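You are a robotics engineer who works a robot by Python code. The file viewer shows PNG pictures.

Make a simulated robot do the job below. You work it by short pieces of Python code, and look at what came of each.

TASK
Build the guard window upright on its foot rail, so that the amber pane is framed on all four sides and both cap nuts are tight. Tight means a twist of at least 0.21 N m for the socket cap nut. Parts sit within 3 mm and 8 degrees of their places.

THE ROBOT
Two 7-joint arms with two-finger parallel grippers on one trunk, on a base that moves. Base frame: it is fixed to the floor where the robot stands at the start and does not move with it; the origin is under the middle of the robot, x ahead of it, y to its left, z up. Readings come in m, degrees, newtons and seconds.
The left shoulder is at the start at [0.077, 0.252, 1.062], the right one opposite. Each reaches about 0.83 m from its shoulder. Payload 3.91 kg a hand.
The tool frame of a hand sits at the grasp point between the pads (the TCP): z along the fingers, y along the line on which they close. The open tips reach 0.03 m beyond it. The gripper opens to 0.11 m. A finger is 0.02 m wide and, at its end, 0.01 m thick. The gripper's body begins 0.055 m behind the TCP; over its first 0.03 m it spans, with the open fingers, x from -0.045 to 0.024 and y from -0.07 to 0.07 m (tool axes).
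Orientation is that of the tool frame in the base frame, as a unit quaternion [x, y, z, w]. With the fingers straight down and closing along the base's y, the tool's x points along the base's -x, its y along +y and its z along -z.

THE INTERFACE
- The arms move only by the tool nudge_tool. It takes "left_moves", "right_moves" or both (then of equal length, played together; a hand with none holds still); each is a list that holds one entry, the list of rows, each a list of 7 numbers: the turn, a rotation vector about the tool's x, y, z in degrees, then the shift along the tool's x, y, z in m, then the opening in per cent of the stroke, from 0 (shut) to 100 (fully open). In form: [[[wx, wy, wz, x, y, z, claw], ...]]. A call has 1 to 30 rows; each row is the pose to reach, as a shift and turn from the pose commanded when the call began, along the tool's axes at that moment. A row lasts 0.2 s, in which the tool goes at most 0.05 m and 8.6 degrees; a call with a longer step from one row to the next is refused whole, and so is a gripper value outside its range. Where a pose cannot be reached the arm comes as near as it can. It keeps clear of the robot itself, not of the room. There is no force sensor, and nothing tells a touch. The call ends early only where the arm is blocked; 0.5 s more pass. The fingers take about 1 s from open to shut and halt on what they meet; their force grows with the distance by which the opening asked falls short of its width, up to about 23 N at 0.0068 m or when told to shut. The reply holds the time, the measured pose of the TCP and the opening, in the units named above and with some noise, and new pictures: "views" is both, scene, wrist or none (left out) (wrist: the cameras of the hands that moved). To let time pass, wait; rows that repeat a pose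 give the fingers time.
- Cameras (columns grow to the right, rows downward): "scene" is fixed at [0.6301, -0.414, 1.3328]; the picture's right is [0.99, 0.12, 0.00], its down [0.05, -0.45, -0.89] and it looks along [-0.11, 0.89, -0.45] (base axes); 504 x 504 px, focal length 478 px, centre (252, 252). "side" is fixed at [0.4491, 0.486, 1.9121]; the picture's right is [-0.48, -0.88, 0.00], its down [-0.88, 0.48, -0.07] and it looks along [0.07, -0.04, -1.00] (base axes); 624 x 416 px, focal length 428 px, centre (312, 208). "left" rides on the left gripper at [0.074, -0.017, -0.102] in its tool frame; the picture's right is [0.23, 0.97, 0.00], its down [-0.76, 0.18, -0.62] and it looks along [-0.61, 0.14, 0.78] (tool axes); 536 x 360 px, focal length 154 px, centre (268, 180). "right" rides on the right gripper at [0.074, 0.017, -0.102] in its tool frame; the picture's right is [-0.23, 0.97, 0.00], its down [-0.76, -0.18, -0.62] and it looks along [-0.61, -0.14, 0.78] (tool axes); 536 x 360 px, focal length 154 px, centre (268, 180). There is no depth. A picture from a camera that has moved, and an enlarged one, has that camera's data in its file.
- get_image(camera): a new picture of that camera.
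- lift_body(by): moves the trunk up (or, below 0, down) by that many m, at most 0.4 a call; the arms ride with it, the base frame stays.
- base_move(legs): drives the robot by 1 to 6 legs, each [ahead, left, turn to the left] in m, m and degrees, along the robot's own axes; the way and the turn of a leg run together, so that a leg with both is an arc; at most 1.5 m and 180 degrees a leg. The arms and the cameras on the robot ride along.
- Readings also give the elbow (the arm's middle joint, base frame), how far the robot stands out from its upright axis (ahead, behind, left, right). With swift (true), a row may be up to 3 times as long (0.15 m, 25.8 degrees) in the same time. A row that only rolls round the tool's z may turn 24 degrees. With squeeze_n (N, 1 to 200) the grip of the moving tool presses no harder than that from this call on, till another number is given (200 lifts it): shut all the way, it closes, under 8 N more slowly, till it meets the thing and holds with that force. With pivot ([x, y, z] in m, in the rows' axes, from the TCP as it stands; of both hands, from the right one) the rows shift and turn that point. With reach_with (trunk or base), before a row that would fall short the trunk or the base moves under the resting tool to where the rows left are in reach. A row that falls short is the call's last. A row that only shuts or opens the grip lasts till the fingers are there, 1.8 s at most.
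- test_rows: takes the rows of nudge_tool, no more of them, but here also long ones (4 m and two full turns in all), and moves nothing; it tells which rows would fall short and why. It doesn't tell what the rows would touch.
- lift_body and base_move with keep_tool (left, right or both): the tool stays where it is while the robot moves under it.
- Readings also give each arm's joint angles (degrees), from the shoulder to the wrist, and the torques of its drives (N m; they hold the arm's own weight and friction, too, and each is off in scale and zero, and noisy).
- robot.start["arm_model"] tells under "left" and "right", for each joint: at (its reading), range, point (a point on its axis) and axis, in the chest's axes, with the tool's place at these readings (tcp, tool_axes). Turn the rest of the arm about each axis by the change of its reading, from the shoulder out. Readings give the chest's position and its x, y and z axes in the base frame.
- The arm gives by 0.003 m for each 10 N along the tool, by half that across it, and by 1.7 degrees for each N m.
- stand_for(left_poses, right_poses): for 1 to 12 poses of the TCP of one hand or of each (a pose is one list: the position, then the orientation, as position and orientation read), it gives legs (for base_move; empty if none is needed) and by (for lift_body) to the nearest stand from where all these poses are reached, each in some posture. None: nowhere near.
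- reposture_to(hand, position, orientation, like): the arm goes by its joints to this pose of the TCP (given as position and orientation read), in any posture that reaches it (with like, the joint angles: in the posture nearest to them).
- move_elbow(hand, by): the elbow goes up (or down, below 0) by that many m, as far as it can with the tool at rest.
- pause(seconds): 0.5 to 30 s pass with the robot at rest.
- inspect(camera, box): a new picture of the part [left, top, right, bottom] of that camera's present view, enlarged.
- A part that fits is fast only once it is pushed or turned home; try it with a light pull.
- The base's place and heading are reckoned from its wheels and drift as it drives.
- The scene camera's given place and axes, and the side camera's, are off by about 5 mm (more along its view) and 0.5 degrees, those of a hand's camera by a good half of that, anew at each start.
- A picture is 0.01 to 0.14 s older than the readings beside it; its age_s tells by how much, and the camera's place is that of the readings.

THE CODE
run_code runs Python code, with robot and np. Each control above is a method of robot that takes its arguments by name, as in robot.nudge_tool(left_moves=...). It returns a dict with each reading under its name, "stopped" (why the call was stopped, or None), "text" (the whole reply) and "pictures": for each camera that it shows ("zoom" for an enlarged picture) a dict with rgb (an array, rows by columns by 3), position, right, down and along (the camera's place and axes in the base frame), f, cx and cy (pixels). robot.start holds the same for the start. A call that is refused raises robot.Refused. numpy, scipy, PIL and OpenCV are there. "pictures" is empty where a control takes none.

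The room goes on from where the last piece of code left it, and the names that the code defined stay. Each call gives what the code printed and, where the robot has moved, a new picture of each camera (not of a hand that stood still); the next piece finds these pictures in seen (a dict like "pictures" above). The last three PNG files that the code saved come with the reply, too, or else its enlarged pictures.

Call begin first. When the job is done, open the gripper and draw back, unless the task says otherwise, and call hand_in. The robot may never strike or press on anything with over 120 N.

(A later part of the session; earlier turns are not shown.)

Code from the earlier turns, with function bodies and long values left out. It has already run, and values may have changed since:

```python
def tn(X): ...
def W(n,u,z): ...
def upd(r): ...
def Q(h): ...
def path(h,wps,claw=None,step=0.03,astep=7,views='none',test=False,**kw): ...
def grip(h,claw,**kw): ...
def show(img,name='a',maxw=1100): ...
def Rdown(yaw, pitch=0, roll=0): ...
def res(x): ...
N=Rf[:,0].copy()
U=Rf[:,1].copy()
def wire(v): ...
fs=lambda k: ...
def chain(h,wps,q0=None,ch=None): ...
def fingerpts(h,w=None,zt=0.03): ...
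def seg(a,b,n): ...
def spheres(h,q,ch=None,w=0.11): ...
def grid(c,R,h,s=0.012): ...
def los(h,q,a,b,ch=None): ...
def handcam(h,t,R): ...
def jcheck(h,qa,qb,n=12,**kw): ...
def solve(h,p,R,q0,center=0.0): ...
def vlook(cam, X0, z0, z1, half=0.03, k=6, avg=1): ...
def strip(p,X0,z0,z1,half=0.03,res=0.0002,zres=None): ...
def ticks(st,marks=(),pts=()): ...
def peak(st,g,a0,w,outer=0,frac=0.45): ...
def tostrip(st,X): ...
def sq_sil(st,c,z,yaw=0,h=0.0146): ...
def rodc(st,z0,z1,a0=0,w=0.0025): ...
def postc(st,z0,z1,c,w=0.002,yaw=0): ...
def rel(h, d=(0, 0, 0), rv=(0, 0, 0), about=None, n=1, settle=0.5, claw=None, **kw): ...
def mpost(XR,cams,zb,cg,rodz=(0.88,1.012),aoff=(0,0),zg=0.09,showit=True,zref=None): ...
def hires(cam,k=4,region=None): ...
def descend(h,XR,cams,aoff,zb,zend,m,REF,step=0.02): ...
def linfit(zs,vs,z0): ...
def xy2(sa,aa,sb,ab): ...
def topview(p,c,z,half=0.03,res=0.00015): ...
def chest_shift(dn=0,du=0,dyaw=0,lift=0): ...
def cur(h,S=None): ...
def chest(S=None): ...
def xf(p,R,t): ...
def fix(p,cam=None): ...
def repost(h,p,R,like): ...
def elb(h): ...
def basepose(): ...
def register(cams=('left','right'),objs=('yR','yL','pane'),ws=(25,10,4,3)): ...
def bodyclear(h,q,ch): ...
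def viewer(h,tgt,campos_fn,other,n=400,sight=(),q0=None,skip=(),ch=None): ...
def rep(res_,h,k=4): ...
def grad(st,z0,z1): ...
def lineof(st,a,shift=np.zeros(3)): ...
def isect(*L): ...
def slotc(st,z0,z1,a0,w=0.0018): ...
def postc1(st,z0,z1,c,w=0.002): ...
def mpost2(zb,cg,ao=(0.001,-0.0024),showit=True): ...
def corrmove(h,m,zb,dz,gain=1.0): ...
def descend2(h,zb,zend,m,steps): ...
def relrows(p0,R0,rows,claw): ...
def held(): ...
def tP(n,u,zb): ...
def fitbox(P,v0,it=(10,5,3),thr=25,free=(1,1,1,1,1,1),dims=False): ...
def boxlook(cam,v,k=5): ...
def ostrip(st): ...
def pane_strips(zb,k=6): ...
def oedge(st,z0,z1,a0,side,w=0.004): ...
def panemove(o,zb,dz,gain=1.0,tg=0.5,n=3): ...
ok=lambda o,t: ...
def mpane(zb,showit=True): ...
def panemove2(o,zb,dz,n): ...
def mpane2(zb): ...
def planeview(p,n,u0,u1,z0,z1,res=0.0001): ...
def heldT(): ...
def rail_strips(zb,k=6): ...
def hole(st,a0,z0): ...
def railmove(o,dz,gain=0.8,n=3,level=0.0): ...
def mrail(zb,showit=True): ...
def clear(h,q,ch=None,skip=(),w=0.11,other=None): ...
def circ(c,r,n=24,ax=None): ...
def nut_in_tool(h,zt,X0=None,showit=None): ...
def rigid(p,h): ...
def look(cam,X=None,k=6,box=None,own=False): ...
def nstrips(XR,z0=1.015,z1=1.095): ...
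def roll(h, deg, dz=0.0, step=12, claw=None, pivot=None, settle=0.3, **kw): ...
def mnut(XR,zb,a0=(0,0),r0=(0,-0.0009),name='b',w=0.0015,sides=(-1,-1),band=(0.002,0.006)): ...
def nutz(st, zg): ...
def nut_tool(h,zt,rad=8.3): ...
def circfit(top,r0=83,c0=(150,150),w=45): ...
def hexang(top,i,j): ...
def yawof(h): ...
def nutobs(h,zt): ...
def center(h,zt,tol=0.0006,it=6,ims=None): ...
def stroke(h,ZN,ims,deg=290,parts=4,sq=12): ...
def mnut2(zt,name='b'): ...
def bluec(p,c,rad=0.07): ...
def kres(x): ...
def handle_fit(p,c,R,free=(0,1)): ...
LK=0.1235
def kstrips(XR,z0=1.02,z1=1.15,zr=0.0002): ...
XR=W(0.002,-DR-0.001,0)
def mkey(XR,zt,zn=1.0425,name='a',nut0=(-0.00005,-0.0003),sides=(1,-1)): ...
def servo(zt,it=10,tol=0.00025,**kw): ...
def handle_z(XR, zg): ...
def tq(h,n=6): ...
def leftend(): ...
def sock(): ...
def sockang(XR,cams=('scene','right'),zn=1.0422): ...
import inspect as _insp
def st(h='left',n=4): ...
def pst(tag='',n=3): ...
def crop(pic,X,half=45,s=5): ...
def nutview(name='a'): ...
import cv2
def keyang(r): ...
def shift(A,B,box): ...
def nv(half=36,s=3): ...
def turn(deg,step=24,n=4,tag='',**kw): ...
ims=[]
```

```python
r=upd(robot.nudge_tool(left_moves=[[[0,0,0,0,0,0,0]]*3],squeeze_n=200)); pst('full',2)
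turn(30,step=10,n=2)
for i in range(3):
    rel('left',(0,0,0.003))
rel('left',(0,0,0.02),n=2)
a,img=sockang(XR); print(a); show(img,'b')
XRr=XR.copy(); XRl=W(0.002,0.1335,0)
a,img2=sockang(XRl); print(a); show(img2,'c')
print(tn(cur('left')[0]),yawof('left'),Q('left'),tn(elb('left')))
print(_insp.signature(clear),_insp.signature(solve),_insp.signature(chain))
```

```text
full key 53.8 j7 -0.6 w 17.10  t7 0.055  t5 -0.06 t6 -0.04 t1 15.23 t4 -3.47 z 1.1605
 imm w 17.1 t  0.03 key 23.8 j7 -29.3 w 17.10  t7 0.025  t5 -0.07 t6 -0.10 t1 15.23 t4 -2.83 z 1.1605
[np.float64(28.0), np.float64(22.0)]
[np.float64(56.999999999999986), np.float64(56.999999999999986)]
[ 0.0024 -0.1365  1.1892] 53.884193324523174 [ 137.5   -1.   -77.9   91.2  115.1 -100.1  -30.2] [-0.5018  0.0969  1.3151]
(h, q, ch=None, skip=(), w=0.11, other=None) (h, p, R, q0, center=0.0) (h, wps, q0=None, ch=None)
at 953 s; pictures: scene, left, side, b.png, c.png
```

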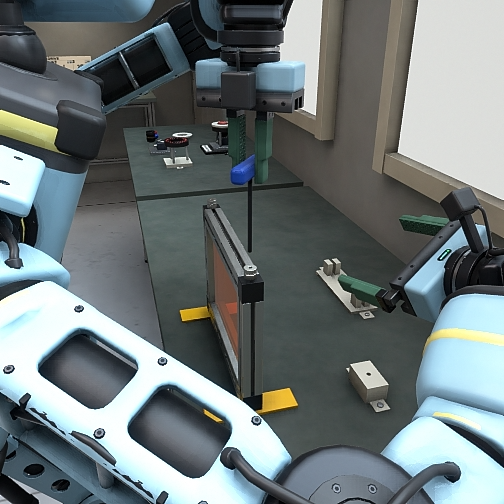

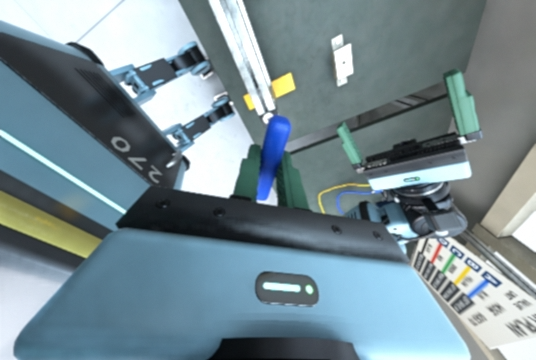

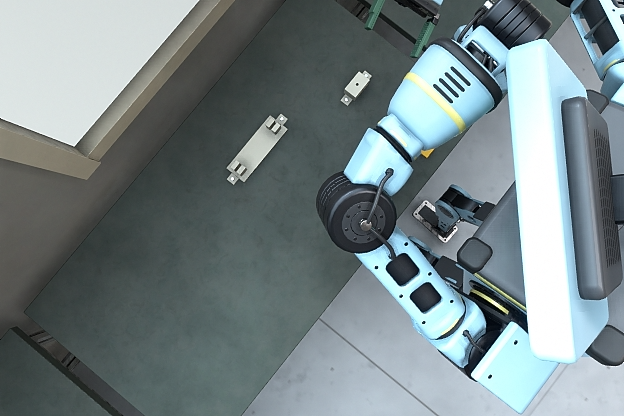

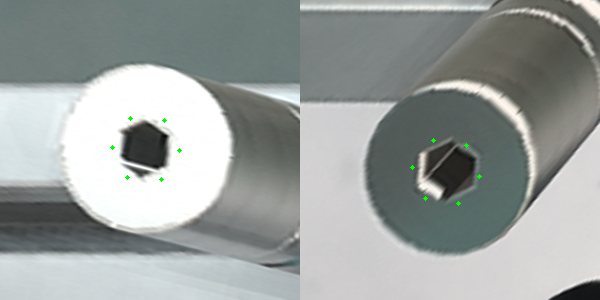

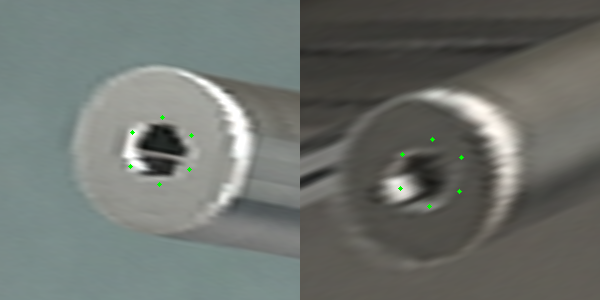

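```python
print(elb('left'), elb('right'))
p0,R0=cur('left')
PL=W(0.002,0.1335,1.189)
for yaw in (-30,30):
    q=solve('left',PL,Rdown(yaw),Q('left'))
    print(yaw,q)
wps=[(W(0.002,0.0,1.195),Rdown(-80)),(PL,Rdown(-30))]
print(chain('left',wps))
print(path('left',wps,test=True))
```

```text
[0.007  0.1662 1.3151] [-0.0528 -0.5312  1.0688]
-30 (array([147.8069,  46.6213, -89.3368, 121.2687, 123.901 , -99.0855,  46.4165]), np.float64(2.214380684946586e-05))
30 (array([ 159.1578,   45.8101, -102.6452,  121.274 ,  127.5185,  -92.2261,  101.4551]), np.float64(1.659581722881926e-05))
[145.  23. -85. 111. 124. -95.   9.] minmargin 17 err 0.0000 elb [-0.03  0.3   1.34] wr [ 0.   -0.    1.39]
[148.  47. -90. 121. 124. -99.  46.] minmargin 16 err 0.0000 elb [-0.09  0.42  1.32] wr [0.   0.13 1.38]
[148.3572  46.6218 -89.9814 121.2645 124.0619 -98.7497  46.1828]
every row is in reach
at 953 s; pictures: scene, side
```

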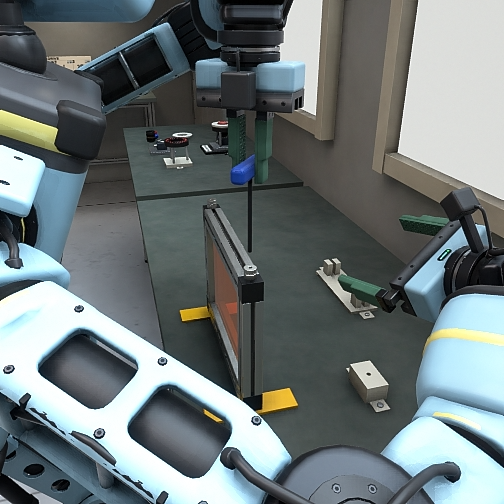

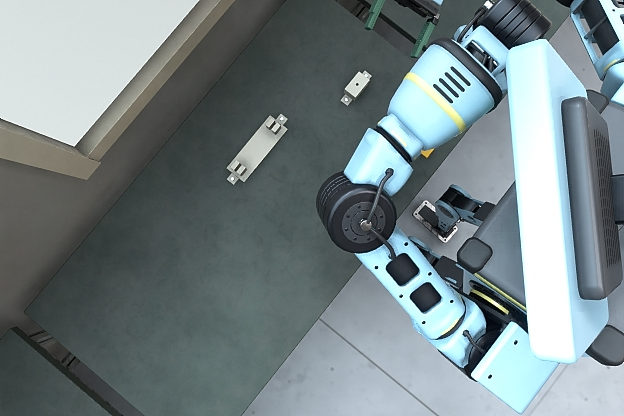

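```python
path('left',wps,claw=0)
upd(robot.pause(seconds=0.5))
print(tn(cur('left')[0]),(yawof('left')-90)%60,Q('left'),elb('left'))
XR=XRl.copy()
rel('left',(0,0,-0.016),n=3)
p=tn(cur('left')[0]); zt=p[2]-LK+0.0005; print(p,zt)
print(mkey(XR,zt,nut0=(0,0)))
```

```text
left err [ 0.001   0.0014 -0.0018] [-0.1303 -0.2206  0.2177]
[0.0032 0.134  1.1874] 59.98911003901824 [149.   46.6 -90.6 121.  124.3 -98.5  45.7] [-0.0943  0.422   1.3139]
[0.0027 0.1334 1.1705] 1.0474999999999999
nut 0.23(16.7) key 1.88(4.8) | nut -0.36(17.2) key -0.01(5.9) off [ 1.2725 -2.2622]
[ 0.0013 -0.0023]
at 958 s; pictures: scene, left, side, a.png
```

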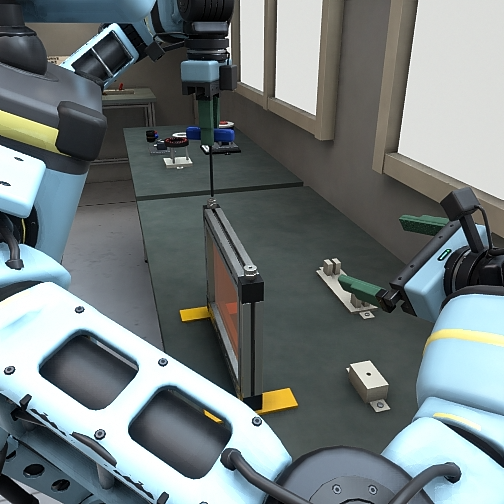

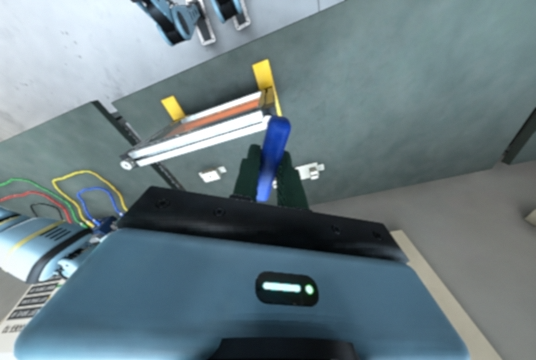

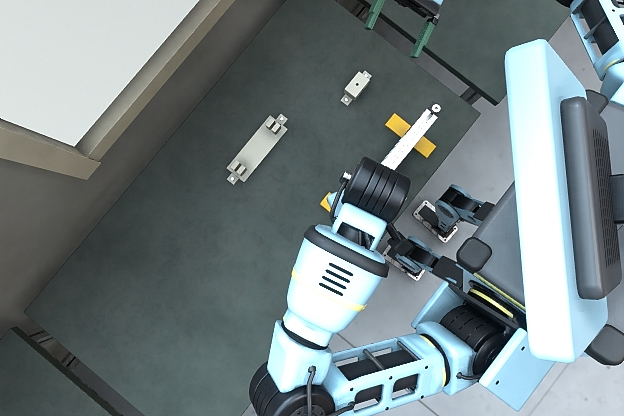

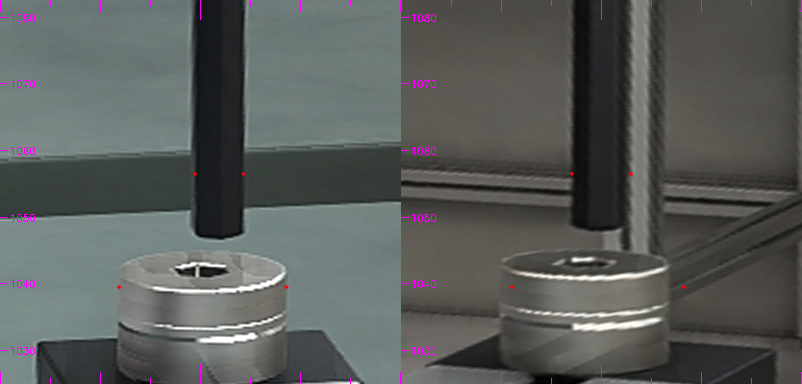

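```python
from scipy.ndimage import map_coordinates
def pstrip(pic,XR,z0,z1,half=0.016,res=0.00005):
    C=np.array(pic['position']); d=XR-C; d[2]=0; d/=np.linalg.norm(d)
    e=np.array([d[1],-d[0],0])
    a=np.arange(-half,half+1e-9,res); z=np.arange(z1,z0,-res)
    P=XR[None,None,:]*np.array([1,1,0])+a[None,:,None]*e+z[:,None,None]*np.array([0,0,1.])
    D=P-C; zz=D@np.array(pic['along'])
    c=pic['cx']+pic['f']*(D@np.array(pic['right']))/zz; r=pic['cy']+pic['f']*(D@np.array(pic['down']))/zz
    im=np.stack([map_coordinates(pic['rgb'][...,k].astype(float),[r-0.5,c-0.5],order=3,mode='nearest') for k in range(3)],-1)
    return np.clip(im,0,255),a,z,e
def two(XR,z0=1.026,z1=1.058):
    out=[]
    for cam in ('scene','right'):
        pic=look(cam,XR+np.array([0,0,1.044]),k=6)
        out.append(pstrip(pic,XR.copy(),z0,z1))
    return out
o=two(XR)
for im,a,z,e in o: print(np.round([e@N,e@U],3))
def showtwo(o,name='a',g=0.6):
    ims=[]
    for im,a,z,e in o:
        v=(255*(im/255)**g).astype(np.uint8).copy()
        for t in range(-15,16):
            x=int(round((t*0.001-a[0])/(a[1]-a[0]))); v[:(16 if t%5==0 else 7),x]=(255,0,255); v[-(16 if t%5==0 else 7):,x]=(255,0,255)
        ims.append(v)
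    show(np.hstack(ims),name,maxw=1400)
showtwo(o)
```

```text
[ 0.985 -0.174]
[0.931 0.366]
at 958 s; pictures: a.png
```

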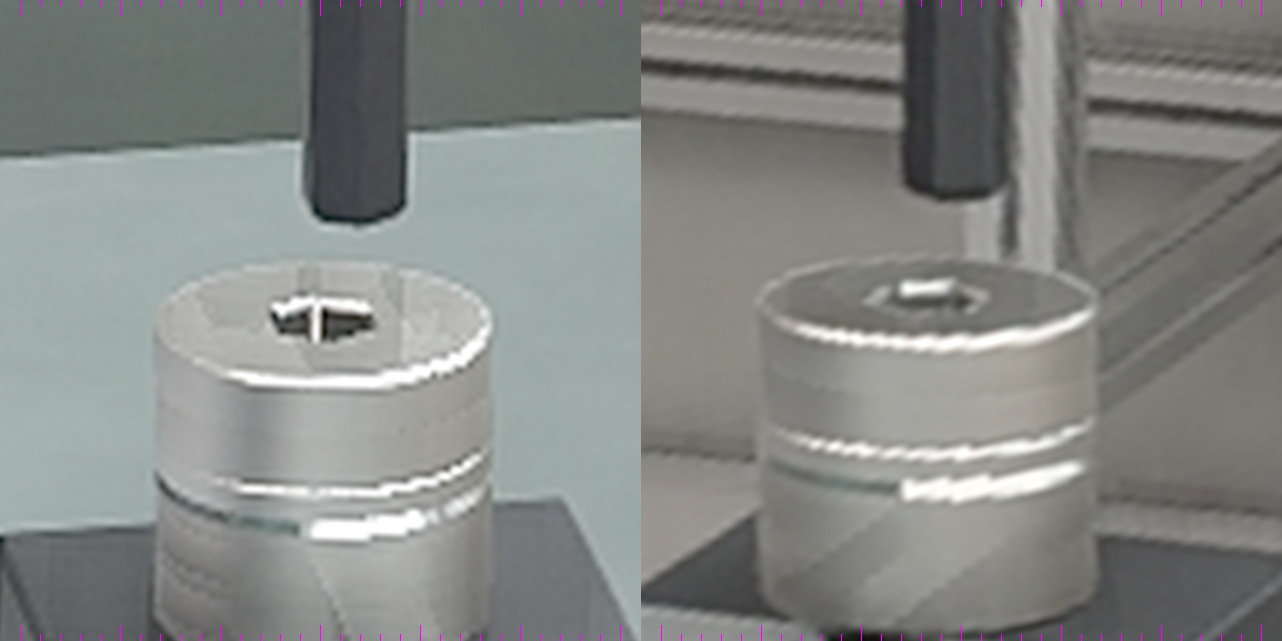

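```python
o0=o
NUT0=[(324-320)/20.,(927.5-641-320)/20.]
def mk2(disp=True):
    o=two(XR); ds=[];E=[]
    for k,(im,a,z,e) in enumerate(o):
        g=im.mean(2).astype(np.float32); g0=o0[k][0].mean(2).astype(np.float32)
        T=g0[350:600,100:520]
        m=cv2.matchTemplate(g[300:640,:],T,cv2.TM_CCOEFF_NORMED); _,mx,_,loc=cv2.minMaxLoc(m)
        nut=NUT0[k]+(loc[0]-100)/20.; dz=loc[1]-50
        rows=slice(160+dz,180+dz) if k==0 else slice(155+dz,175+dz)
        pr=g[rows].mean(0)
        c=int(320+nut*20); lo=c-140; seg=pr[lo:c+140]
        sm=np.convolve(seg,np.ones(80)/80,'same'); i0=np.argmin(sm[40:-40])+40
        dark=sm[i0]
        gr=np.gradient(np.convolve(seg,np.ones(5)/5,'same'))
        L=np.argmin(gr[max(i0-75,3):i0-30])+max(i0-75,3); Rr=np.argmax(gr[i0+30:min(i0+75,277)])+i0+30
        key=(lo+(L+Rr)/2-320)/20.
        ds.append(key-nut);E.append([e@N,e@U])
        print('nut %.2f(%.2f) key %.2f(%.1f)'%(nut,mx,key,(Rr-L)/20),end=' | ')
    off=np.linalg.solve(np.array(E),np.array(ds)); print('off',np.round(off,2))
    if disp: showtwo(o)
    return off/1000
off=mk2(False)
for it in range(8):
    if np.abs(off).max()<0.0003: break
    rel('left',(-0.5*off[0],-0.5*off[1],0))
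    off=mk2(False)
off=mk2(); print(tn(cur('left')[0]))
```

```text
nut 0.20(1.00) key 1.70(5.3) | nut -1.68(1.00) key -0.25(5.5) | off [1.53 0.01]
nut 0.20(1.00) key 0.80(5.2) | nut -1.68(1.00) key -1.07(5.3) | off [0.62 0.06]
nut 0.20(1.00) key 0.82(5.2) | nut -1.68(0.99) key -1.07(5.3) | off [0.64 0.02]
nut 0.20(1.00) key -0.35(5.3) | nut -1.62(0.99) key -2.45(5.6) | off [-0.66 -0.58]
nut 0.20(1.00) key -0.20(5.1) | nut -1.68(1.00) key -1.82(5.5) | off [-0.33  0.43]
nut 0.20(1.00) key -0.15(5.1) | nut -1.62(0.99) key -1.82(5.5) | off [-0.31  0.25]
nut 0.20(1.00) key -0.15(5.1) | nut -1.62(0.99) key -1.82(5.5) | off [-0.31  0.25]
nut 0.20(1.00) key -0.15(5.1) | nut -1.62(0.99) key -1.82(5.5) | off [-0.31  0.25]
nut 0.20(1.00) key 0.85(5.3) | nut -1.68(0.99) key -1.05(5.4) | off [0.66 0.02]
nut 0.20(1.00) key 0.85(5.3) | nut -1.68(0.99) key -1.05(5.4) | off [0.66 0.02]
[0.0027 0.1344 1.1712]
at 965 s; pictures: scene, side, a.png
```

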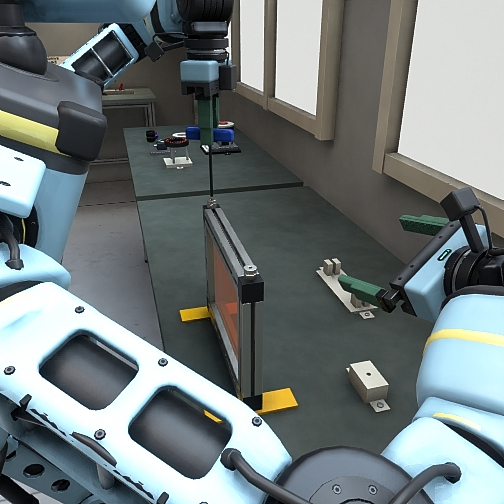

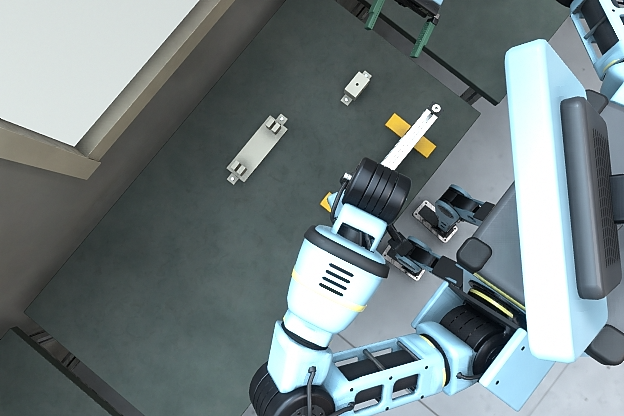

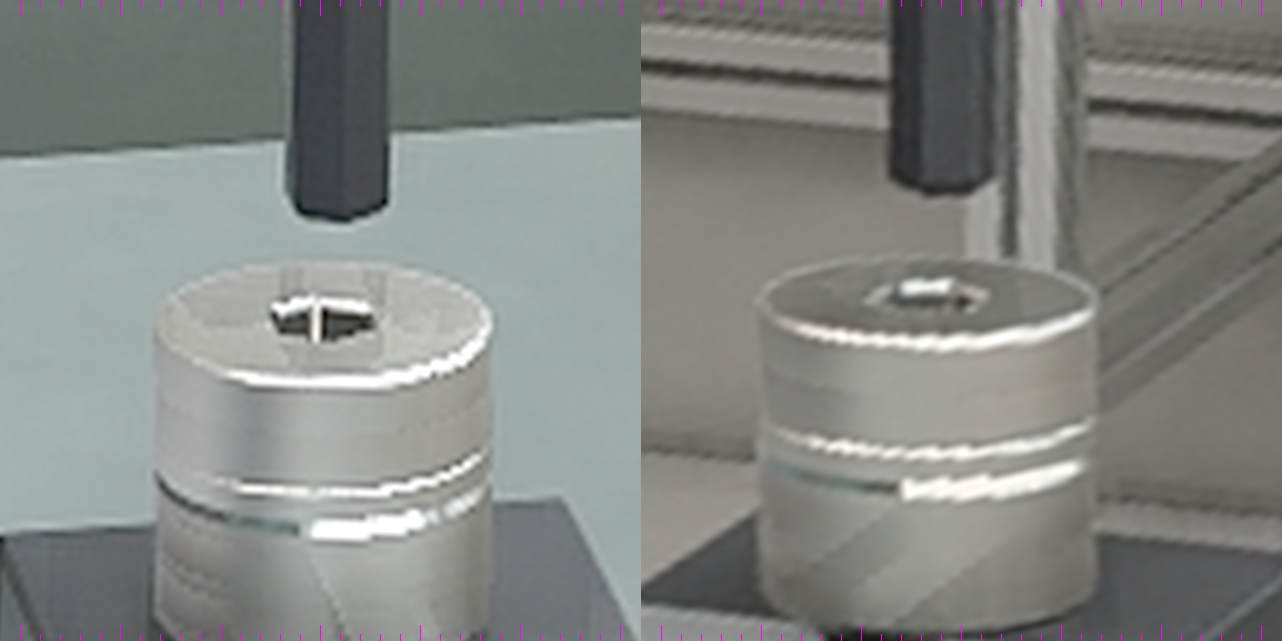

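```python
for it in range(6):
    if np.linalg.norm(off)<0.00045: break
    rel('left',(-0.3*off[0],-0.3*off[1],0))
    off=mk2(False)
s0=pst('free',4)
for i in range(7):
    rel('left',(0,0,-0.002 if i<5 else -0.001)); s=pst('',2)
    if s['T'][3]-s0['T'][3]>0.7 and s['T'][0]-s0['T'][0]<-0.5: break
showtwo(two(XR))
```

```text
nut 0.20(1.00) key 0.25(5.3) | nut -1.62(0.99) key -1.57(5.5) | off [0.05 0.01]
free key 60.0 j7 46.6 w 17.10  t7 0.013  t5 -0.02 t6 -0.05 t1 13.71 t4 -4.91 z 1.1701
 key 60.0 j7 46.6 w 17.10  t7 0.030  t5 -0.05 t6 -0.04 t1 13.45 t4 -4.99 z 1.1693
 key 60.0 j7 46.7 w 17.10  t7 0.035  t5 -0.03 t6 -0.04 t1 13.44 t4 -4.98 z 1.1684
 key 60.0 j7 46.8 w 17.10  t7 0.030  t5 -0.07 t6 -0.05 t1 13.60 t4 -4.72 z 1.1655
 key  0.1 j7 47.0 w 17.10  t7 0.040  t5 0.29 t6 -0.16 t1 13.37 t4 -4.30 z 1.1637
 key  0.1 j7 47.0 w 17.10  t7 0.045  t5 0.07 t6 -0.08 t1 13.57 t4 -4.77 z 1.1625
 key 60.0 j7 47.0 w 17.10  t7 0.025  t5 -0.03 t6 -0.07 t1 13.39 t4 -4.59 z 1.1620
 key 60.0 j7 47.1 w 17.10  t7 0.025  t5 0.01 t6 -0.01 t1 12.65 t4 -4.17 z 1.1597
at 982 s; pictures: scene, left, side, a.png
```

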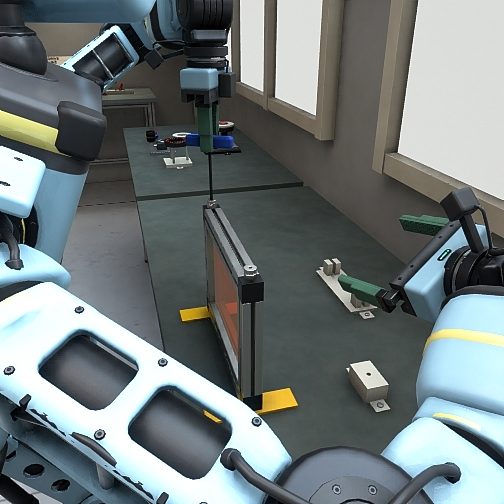

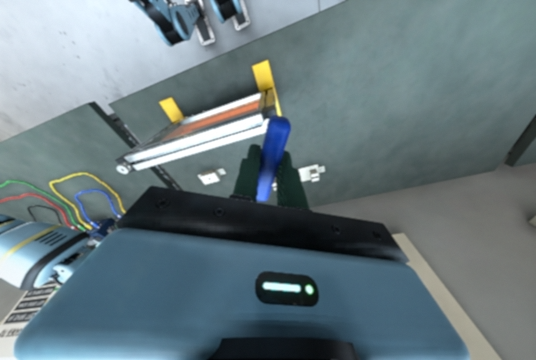

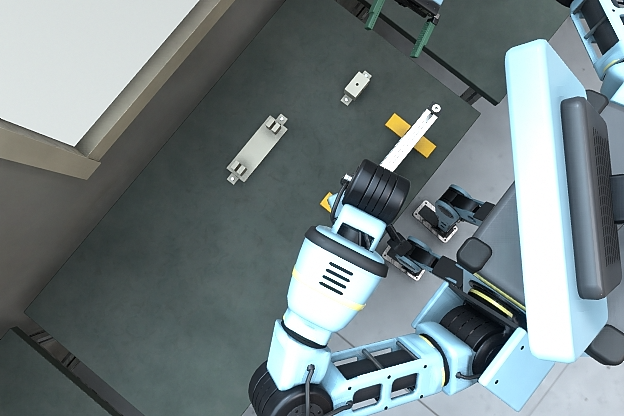

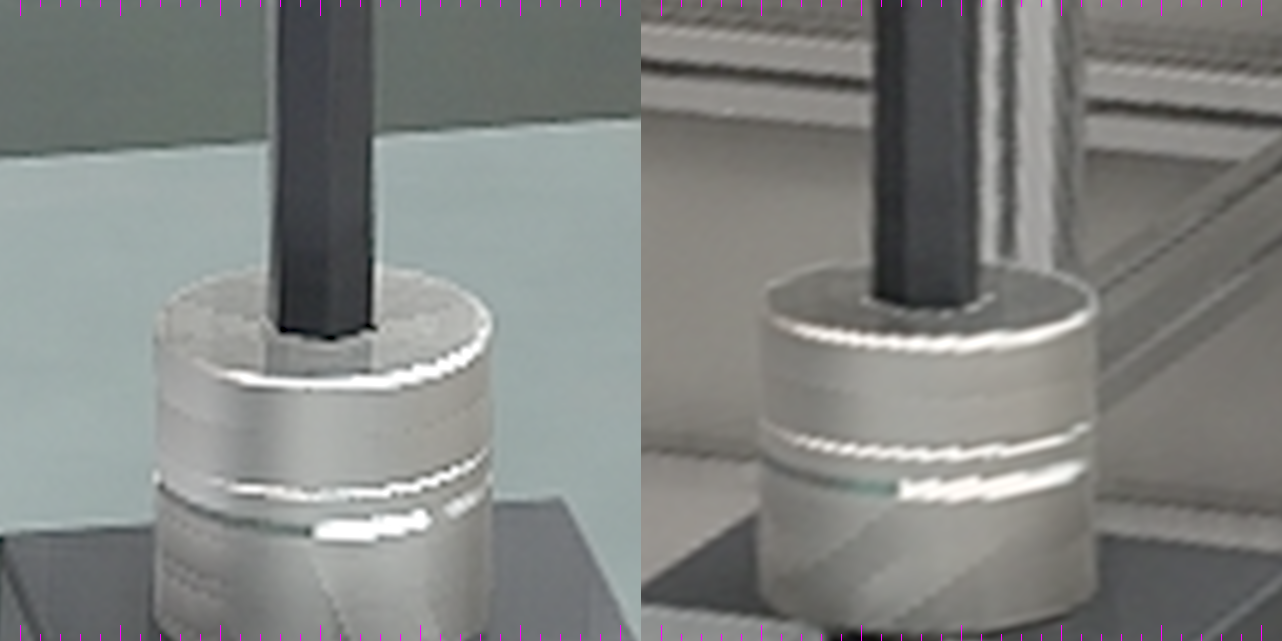

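```python
r=upd(robot.nudge_tool(left_moves=[[[0,0,0,0,0,0,0]]*3],squeeze_n=8)); pst('8N')
def nv2():
    o=two(XR,1.036,1.048)
    return np.vstack([(255*(x[0][:,200:440]/255)**0.6).astype(np.uint8) if k==0 else (255*(x[0][:,170:410]/255)**0.6).astype(np.uint8) for k,x in enumerate(o)])
ims=[]
for i in range(10):
    s=turn(3,tag='%2d'%(3*i+3))
    if i%2==1: ims.append(nv2())
    if s['w']>0.020: break
show(np.hstack(ims),'a',maxw=1400)
```

```text
8N key 60.0 j7 47.1 w 17.30  t7 0.003  t5 -0.02 t6 -0.01 t1 12.40 t4 -3.88 z 1.1597
 3 imm w 17.3 t -0.05 key 57.0 j7 44.3 w 17.30  t7 0.022  t5 -0.03 t6 -0.01 t1 12.28 t4 -3.90 z 1.1597
 6 imm w 17.3 t -0.03 key 54.1 j7 41.7 w 17.30  t7 0.013  t5 -0.04 t6 0.07 t1 12.33 t4 -3.89 z 1.1597
 9 imm w 17.3 t -0.05 key 51.3 j7 38.6 w 17.30  t7 0.005  t5 -0.03 t6 0.02 t1 12.41 t4 -4.00 z 1.1597
12 imm w 17.3 t -0.03 key 48.2 j7 35.8 w 17.30  t7 0.000  t5 -0.06 t6 0.01 t1 12.40 t4 -3.91 z 1.1597
15 imm w 17.3 t -0.03 key 45.3 j7 33.0 w 17.30  t7 -0.002  t5 -0.06 t6 -0.01 t1 12.50 t4 -3.93 z 1.1597
18 imm w 17.3 t -0.02 key 42.2 j7 30.2 w 17.30  t7 -0.025  t5 -0.07 t6 -0.07 t1 12.56 t4 -3.88 z 1.1597
21 imm w 17.3 t -0.05 key 39.4 j7 27.5 w 17.30  t7 -0.048  t5 -0.04 t6 -0.05 t1 12.52 t4 -3.88 z 1.1597
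24 imm w 17.3 t -0.06 key 36.0 j7 24.4 w 17.30  t7 -0.033  t5 -0.02 t6 0.01 t1 12.60 t4 -3.82 z 1.1597
27 imm w 17.3 t -0.09 key 33.3 j7 21.8 w 17.30  t7 -0.020  t5 -0.01 t6 0.00 t1 12.44 t4 -3.75 z 1.1604
30 imm w 17.3 t -0.10 key 30.2 j7 19.1 w 17.30  t7 -0.025  t5 0.01 t6 0.01 t1 12.55 t4 -4.02 z 1.1604
at 1015 s; pictures: scene, left, side, a.png
```

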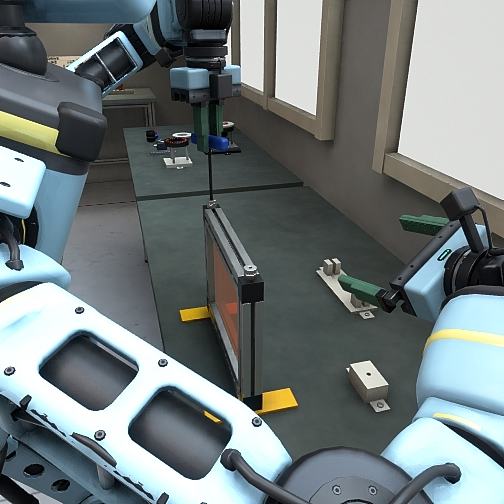

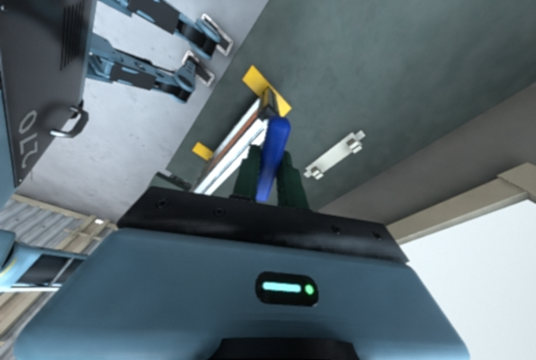

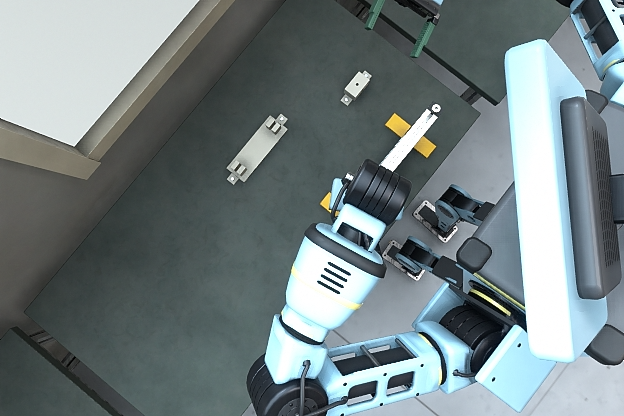

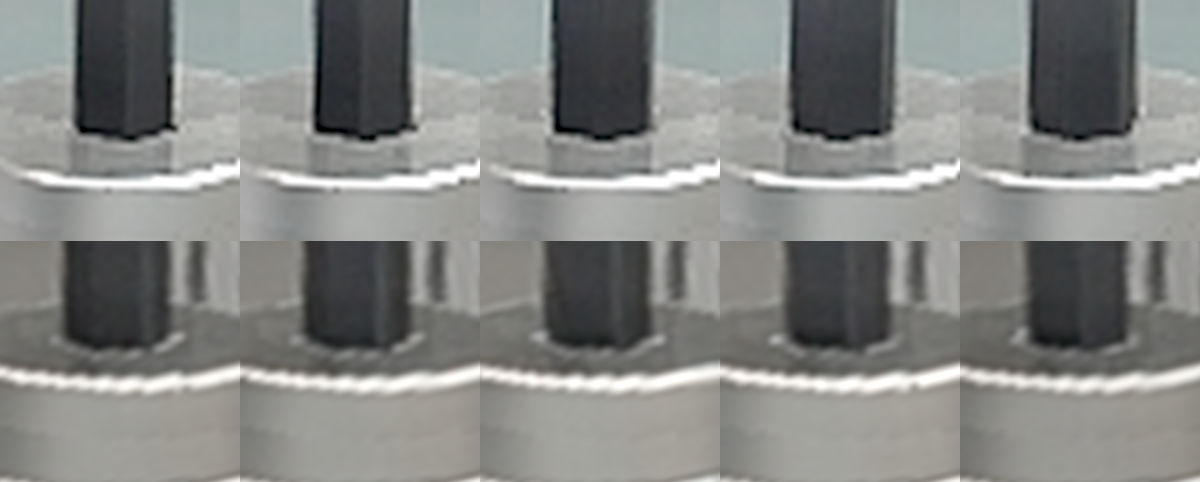

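```python
ims=[]
for i in range(10,22):
    s=turn(3,tag='%2d'%(3*i+3))
    if i%2==1: ims.append(nv2())
    if s['w']>0.020: break
show(np.hstack(ims),'a',maxw=1500)
```

```text
33 imm w 17.3 t  0.00 key 27.4 j7 15.9 w 17.30  t7 -0.048  t5 -0.04 t6 0.03 t1 12.44 t4 -3.69 z 1.1604
36 imm w 17.3 t -0.09 key 24.0 j7 12.8 w 17.30  t7 -0.023  t5 -0.06 t6 -0.03 t1 13.57 t4 -4.45 z 1.1604
39 imm w 17.3 t -0.08 key 21.2 j7 9.9 w 17.30  t7 -0.038  t5 -0.34 t6 0.07 t1 12.70 t4 -4.19 z 1.1606
42 imm w 17.3 t -0.04 key 18.1 j7 7.1 w 17.30  t7 -0.033  t5 -0.05 t6 -0.11 t1 12.58 t4 -3.84 z 1.1606
45 imm w 17.3 t -0.01 key 15.3 j7 4.4 w 17.30  t7 0.000  t5 -0.04 t6 -0.03 t1 12.80 t4 -3.74 z 1.1606
48 imm w 17.3 t  0.01 key 12.1 j7 1.6 w 17.30  t7 -0.013  t5 -0.06 t6 0.01 t1 12.79 t4 -3.83 z 1.1606
51 imm w 17.3 t -0.03 key  9.2 j7 -1.7 w 17.30  t7 0.012  t5 -0.08 t6 -0.07 t1 12.61 t4 -3.75 z 1.1605
54 imm w 17.3 t  0.06 key  6.0 j7 -4.3 w 17.30  t7 0.020  t5 -0.07 t6 -0.02 t1 12.89 t4 -3.57 z 1.1602
57 imm w 17.3 t -0.05 key  2.9 j7 -7.8 w 17.30  t7 0.057  t5 -0.20 t6 -0.27 t1 12.83 t4 -3.80 z 1.1602
60 imm w 17.3 t  0.03 key 59.9 j7 -10.5 w 17.30  t7 0.073  t5 -0.06 t6 -0.04 t1 13.77 t4 -4.36 z 1.1602
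63 imm w 17.3 t  0.02 key 57.0 j7 -13.4 w 17.30  t7 0.080  t5 -0.04 t6 -0.02 t1 12.75 t4 -3.74 z 1.1602
66 imm w 17.3 t  0.00 key 54.0 j7 -16.2 w 17.30  t7 0.060  t5 -0.17 t6 0.01 t1 12.99 t4 -3.83 z 1.1602
at 1051 s; pictures: scene, left, side, a.png
```

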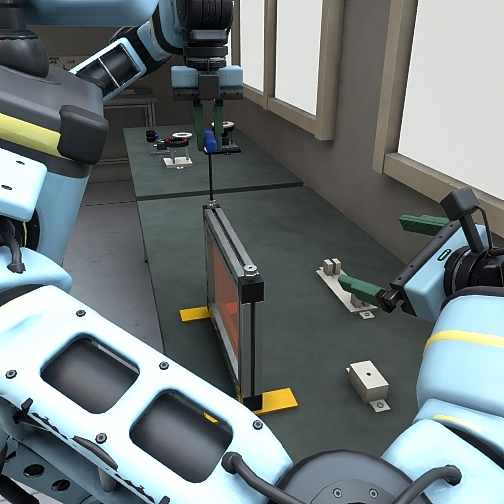

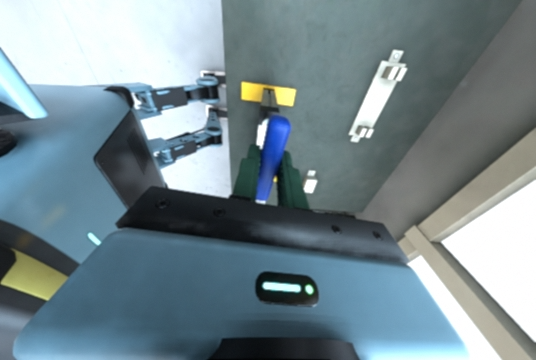

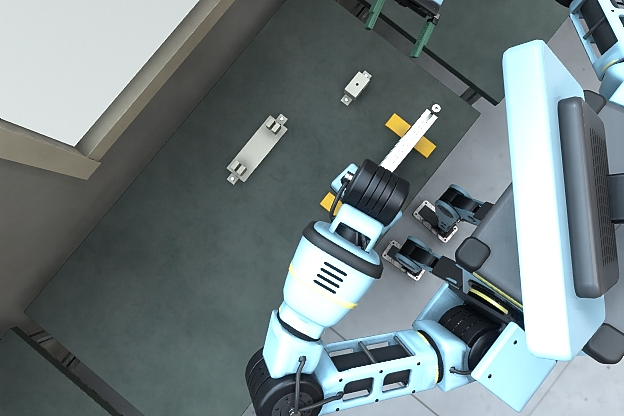

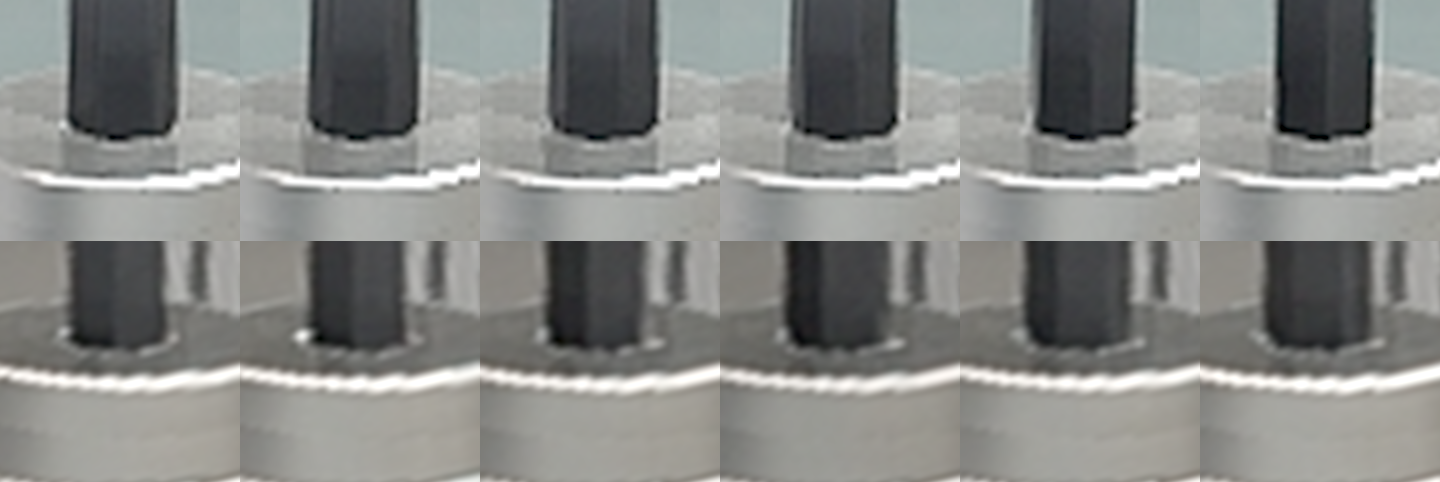

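```python
import dis
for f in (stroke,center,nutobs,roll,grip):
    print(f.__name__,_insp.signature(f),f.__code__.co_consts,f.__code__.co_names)
Xn=XRr+np.array([0,0,1.042])
zs=look('side',Xn,k=6)
show(crop(zs,Xn,60,8),'a')
print(zs['rgb'].shape,zs['f'])
```

```text
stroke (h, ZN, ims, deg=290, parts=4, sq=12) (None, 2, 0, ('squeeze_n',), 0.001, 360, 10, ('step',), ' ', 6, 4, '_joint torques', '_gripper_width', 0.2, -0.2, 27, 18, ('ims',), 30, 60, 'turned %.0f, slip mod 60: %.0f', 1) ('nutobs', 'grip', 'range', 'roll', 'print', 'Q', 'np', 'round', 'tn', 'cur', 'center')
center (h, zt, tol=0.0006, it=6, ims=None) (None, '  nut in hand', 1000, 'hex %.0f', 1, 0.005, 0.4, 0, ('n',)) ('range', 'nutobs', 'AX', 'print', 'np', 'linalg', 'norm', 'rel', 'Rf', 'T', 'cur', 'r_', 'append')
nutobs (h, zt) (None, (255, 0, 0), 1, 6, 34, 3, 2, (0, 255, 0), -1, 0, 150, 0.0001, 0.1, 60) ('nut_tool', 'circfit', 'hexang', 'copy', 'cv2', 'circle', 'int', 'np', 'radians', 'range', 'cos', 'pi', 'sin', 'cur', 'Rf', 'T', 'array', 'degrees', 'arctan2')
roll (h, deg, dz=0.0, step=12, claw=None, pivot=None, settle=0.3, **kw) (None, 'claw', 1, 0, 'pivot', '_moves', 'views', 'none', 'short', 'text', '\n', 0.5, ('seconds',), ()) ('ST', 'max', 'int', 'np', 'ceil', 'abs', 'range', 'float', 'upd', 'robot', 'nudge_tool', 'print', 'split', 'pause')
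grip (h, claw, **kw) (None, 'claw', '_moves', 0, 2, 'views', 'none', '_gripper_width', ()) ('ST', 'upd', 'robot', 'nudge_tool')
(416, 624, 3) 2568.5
at 1051 s; pictures: a.png
```

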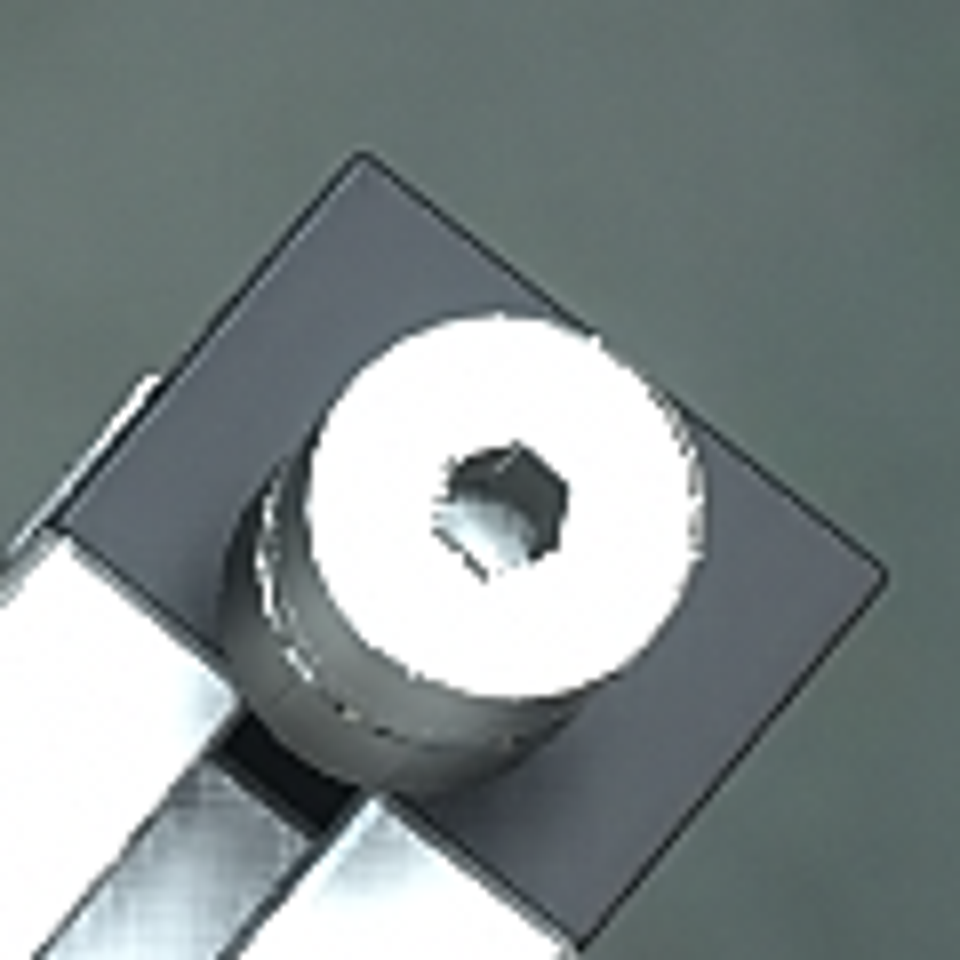

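```python
r=upd(robot.nudge_tool(left_moves=[[[0,0,0,0,0,0,0]]*3],squeeze_n=200)); pst('full',2)
def tmpl(d,d0=9.):
    # resisting torque for key turned cw by d from alignment (deg), unit peak
    d=(np.asarray(d,float)+30)%60-30; a=np.abs(d)
    f=np.maximum(np.cos(np.radians(30-a))-np.cos(np.radians(30-d0)),0)*np.sin(np.radians(30-a))
    aa=np.linspace(0,30,100); m=(np.maximum(np.cos(np.radians(30-aa))-np.cos(np.radians(30-d0)),0)*np.sin(np.radians(30-aa))).max()
    return np.sign(d)*f/m
def fitprof(K,T):
    best=None
    for s in np.arange(0,60,0.5):
        A=np.c_[-tmpl(s-np.array(K)),np.ones(len(K))]
        c,*_=np.linalg.lstsq(A,np.array(T),rcond=None); e=np.sqrt(np.mean((A@c-T)**2))
        if c[0]>0 and (best is None or e<best[0]): best=(e,s,c)
    return best
def profile(n=12,d=5,nr=5):
    K=[];T=[]
    for i in range(n):
        upd(robot.nudge_tool(left_moves=[[[0,0,d,0,0,0,0]]])); upd(robot.pause(seconds=0.5))
        s=st('left',nr); K.append((yawof('left')-90)%60); T.append(s['T'][6])
    print(np.round(K,0),np.round(T,3)); b=fitprof(K,T); print('socket %.1f amp %.3f base %.3f rms %.3f'%(b[1],b[2][0],b[2][1],b[0]),'j7',Q('left')[6])
    return b
turn(70,step=24,tag='fast')
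b=profile()
```

```text
full key 53.9 j7 -16.2 w 17.00  t7 0.070  t5 -0.09 t6 -0.06 t1 12.84 t4 -3.84 z 1.1602
fast imm w 17.0 t  0.04 key 43.5 j7 -83.1 w 17.00  t7 0.072  t5 -0.23 t6 0.08 t1 14.61 t4 -3.92 z 1.1602
[39. 34. 29. 24. 19. 14.  9.  4. 59. 54. 49. 44.] [ 0.02  -0.002  0.018 -0.034 -0.052 -0.044 -0.052  0.004  0.032  0.034  0.068  0.078]
socket 31.5 amp 0.063 base 0.006 rms 0.019 j7 -143.4
at 1101 s; pictures: scene, left, side
```

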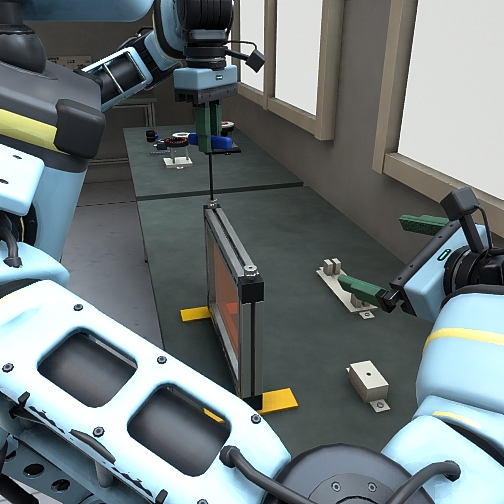

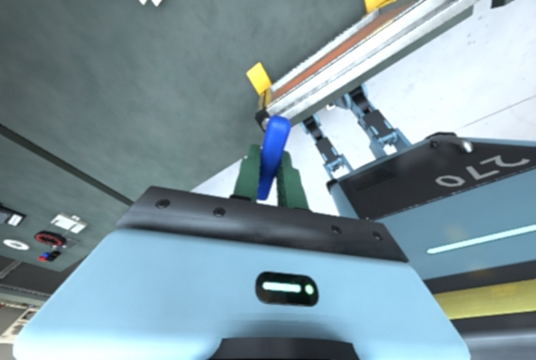

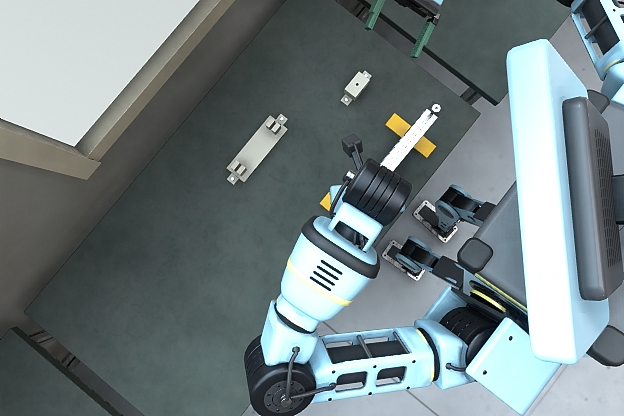

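```python
def keya(): return (yawof('left')-90)%60
def wrap60(x): return (x+30)%60-30
def liftout(dz=0.011):
    for i in range(3): rel('left',(0,0,0.002))
    rel('left',(0,0,dz-0.006))
def servoL(tol=0.00045,it=12):
    off=mk2(False)
    for i in range(it):
        if np.linalg.norm(off)<tol: break
        g=0.6 if np.linalg.norm(off)>0.0015 else 0.3
        rel('left',(-g*off[0],-g*off[1],0)); off=mk2(False)
    return off
def insert():
    s0=st('left',3)
    for i in range(10):
        z=s0['p'][2] if i==0 else s['p'][2]
        rel('left',(0,0,-0.002 if z>1.1635 else -0.001)); s=st('left',2)
        d1=s['T'][0]-s0['T'][0]; d4=s['T'][3]-s0['T'][3]
        print('z %.4f d1 %.2f d4 %.2f t5 %.2f t6 %.2f'%(s['p'][2],d1,d4,s['T'][4],s['T'][5]))
        if d4>0.5 and d1<-0.6: break
    return s['p'][2]
turn(wrap60(keya()-31.5),step=6,n=1)
liftout()
print(tn(cur('left')[0]))
roll('left',-150); roll('left',-150); upd(robot.pause(seconds=0.5))
print(tn(cur('left')[0]),keya(),Q('left'))
a,img=sockang(XR); print(a)
off=mk2()
```

```text
imm w 17.0 t  0.01 key 31.7 j7 -155.1 w 17.00  t7 0.000  t5 -0.07 t6 0.18 t1 12.51 t4 -2.52 z 1.1598
[0.0026 0.1339 1.1714]
[0.0021 0.135  1.1705] 31.527938402804153 [154.4  46.9 -99.6 123.4 124.5 -92.5 135.2]
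[np.float64(27.0), np.float64(30.0)]
nut 1.20(0.96) key 0.80(5.4) | nut -0.93(0.97) key -0.07(5.8) | off [0.   2.31]
at 1114 s; pictures: scene, left, side, a.png
```

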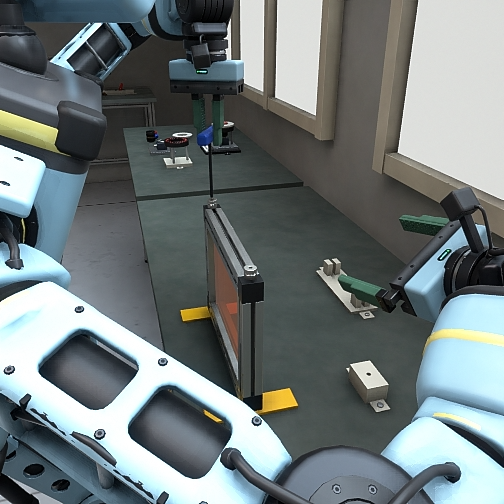

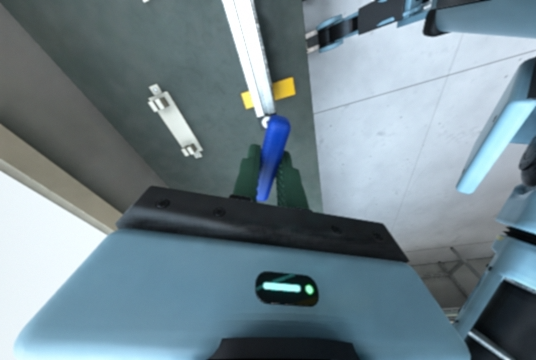

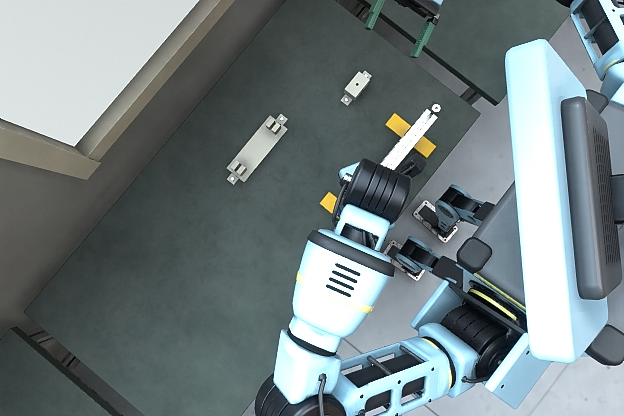

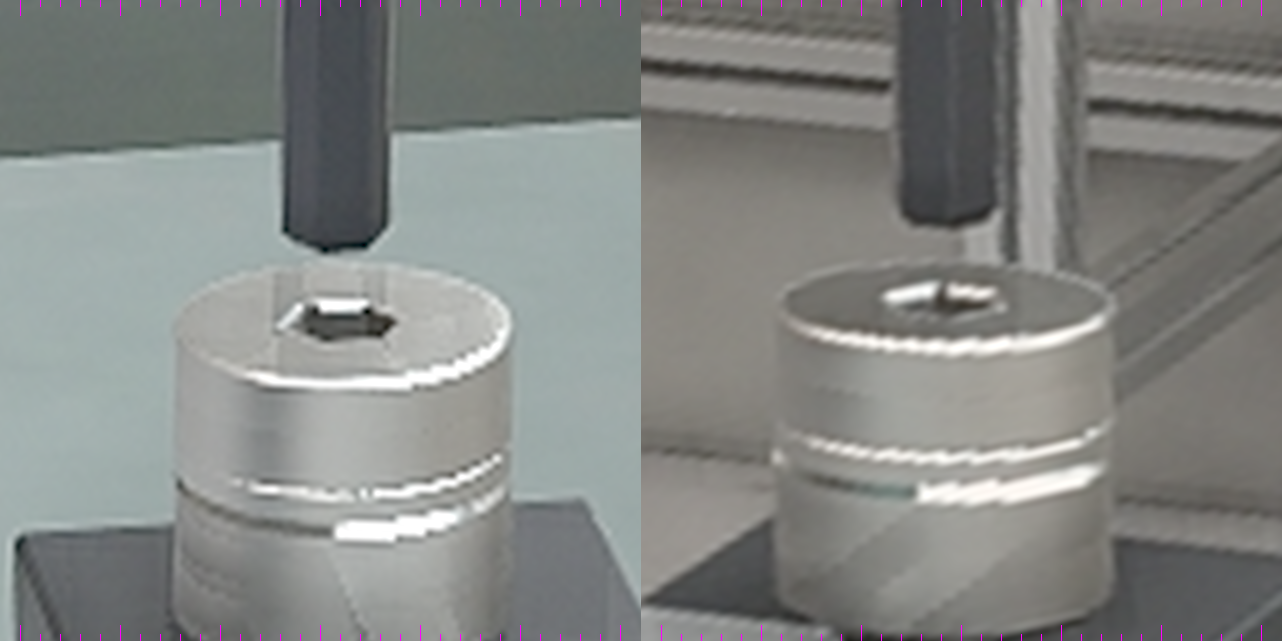

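```python
def mk2(disp=True):
    o=two(XR); ds=[];E=[]
    for k,(im,a,z,e) in enumerate(o):
        g=im.mean(2).astype(np.float32); g0=o0[k][0].mean(2).astype(np.float32)
        T=g0[350:600,100:520]
        m=cv2.matchTemplate(g[300:640,:],T,cv2.TM_CCOEFF_NORMED); _,mx,_,loc=cv2.minMaxLoc(m)
        nut=NUT0[k]+(loc[0]-100)/20.; dz=loc[1]-50
        rows=slice(160+dz,180+dz) if k==0 else slice(155+dz,175+dz)
        pr=g[rows].mean(0)
        c=int(320+nut*20); lo=c-140; seg=pr[lo:c+140]
        sm=np.convolve(seg,np.ones(80)/80,'same'); i0=np.argmin(sm[40:-40])+40
        gr=np.gradient(np.convolve(seg,np.ones(5)/5,'same'))
        best=None
        for L in range(max(i0-80,3),i0-25):
            for w in range(100,116):
                if L+w>276: continue
                sc=np.sqrt(max(-gr[L],0))+np.sqrt(max(gr[L+w],0))
                if best is None or sc>best[0]: best=(sc,L,L+w)
        _,L,Rr=best
        key=(lo+(L+Rr)/2-320)/20.
        ds.append(key-nut);E.append([e@N,e@U])
        print('nut %.2f(%.2f) key %.2f(%.1f)'%(nut,mx,key,(Rr-L)/20),end=' | ')
    off=np.linalg.solve(np.array(E),np.array(ds)); print('off',np.round(off,2))
    if disp: showtwo(o)
    return off/1000
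off=mk2(False)
rel('left',(0,-0.0005,0))
off=mk2()
```

```text
nut 1.20(0.96) key 0.80(5.4) | nut -0.93(0.97) key -0.07(5.8) | off [0.   2.31]
nut 1.20(0.96) key 0.70(5.5) | nut -0.88(0.99) key -1.25(5.0) | off [-0.48  0.18]
at 1115 s; pictures: scene, side, a.png
```

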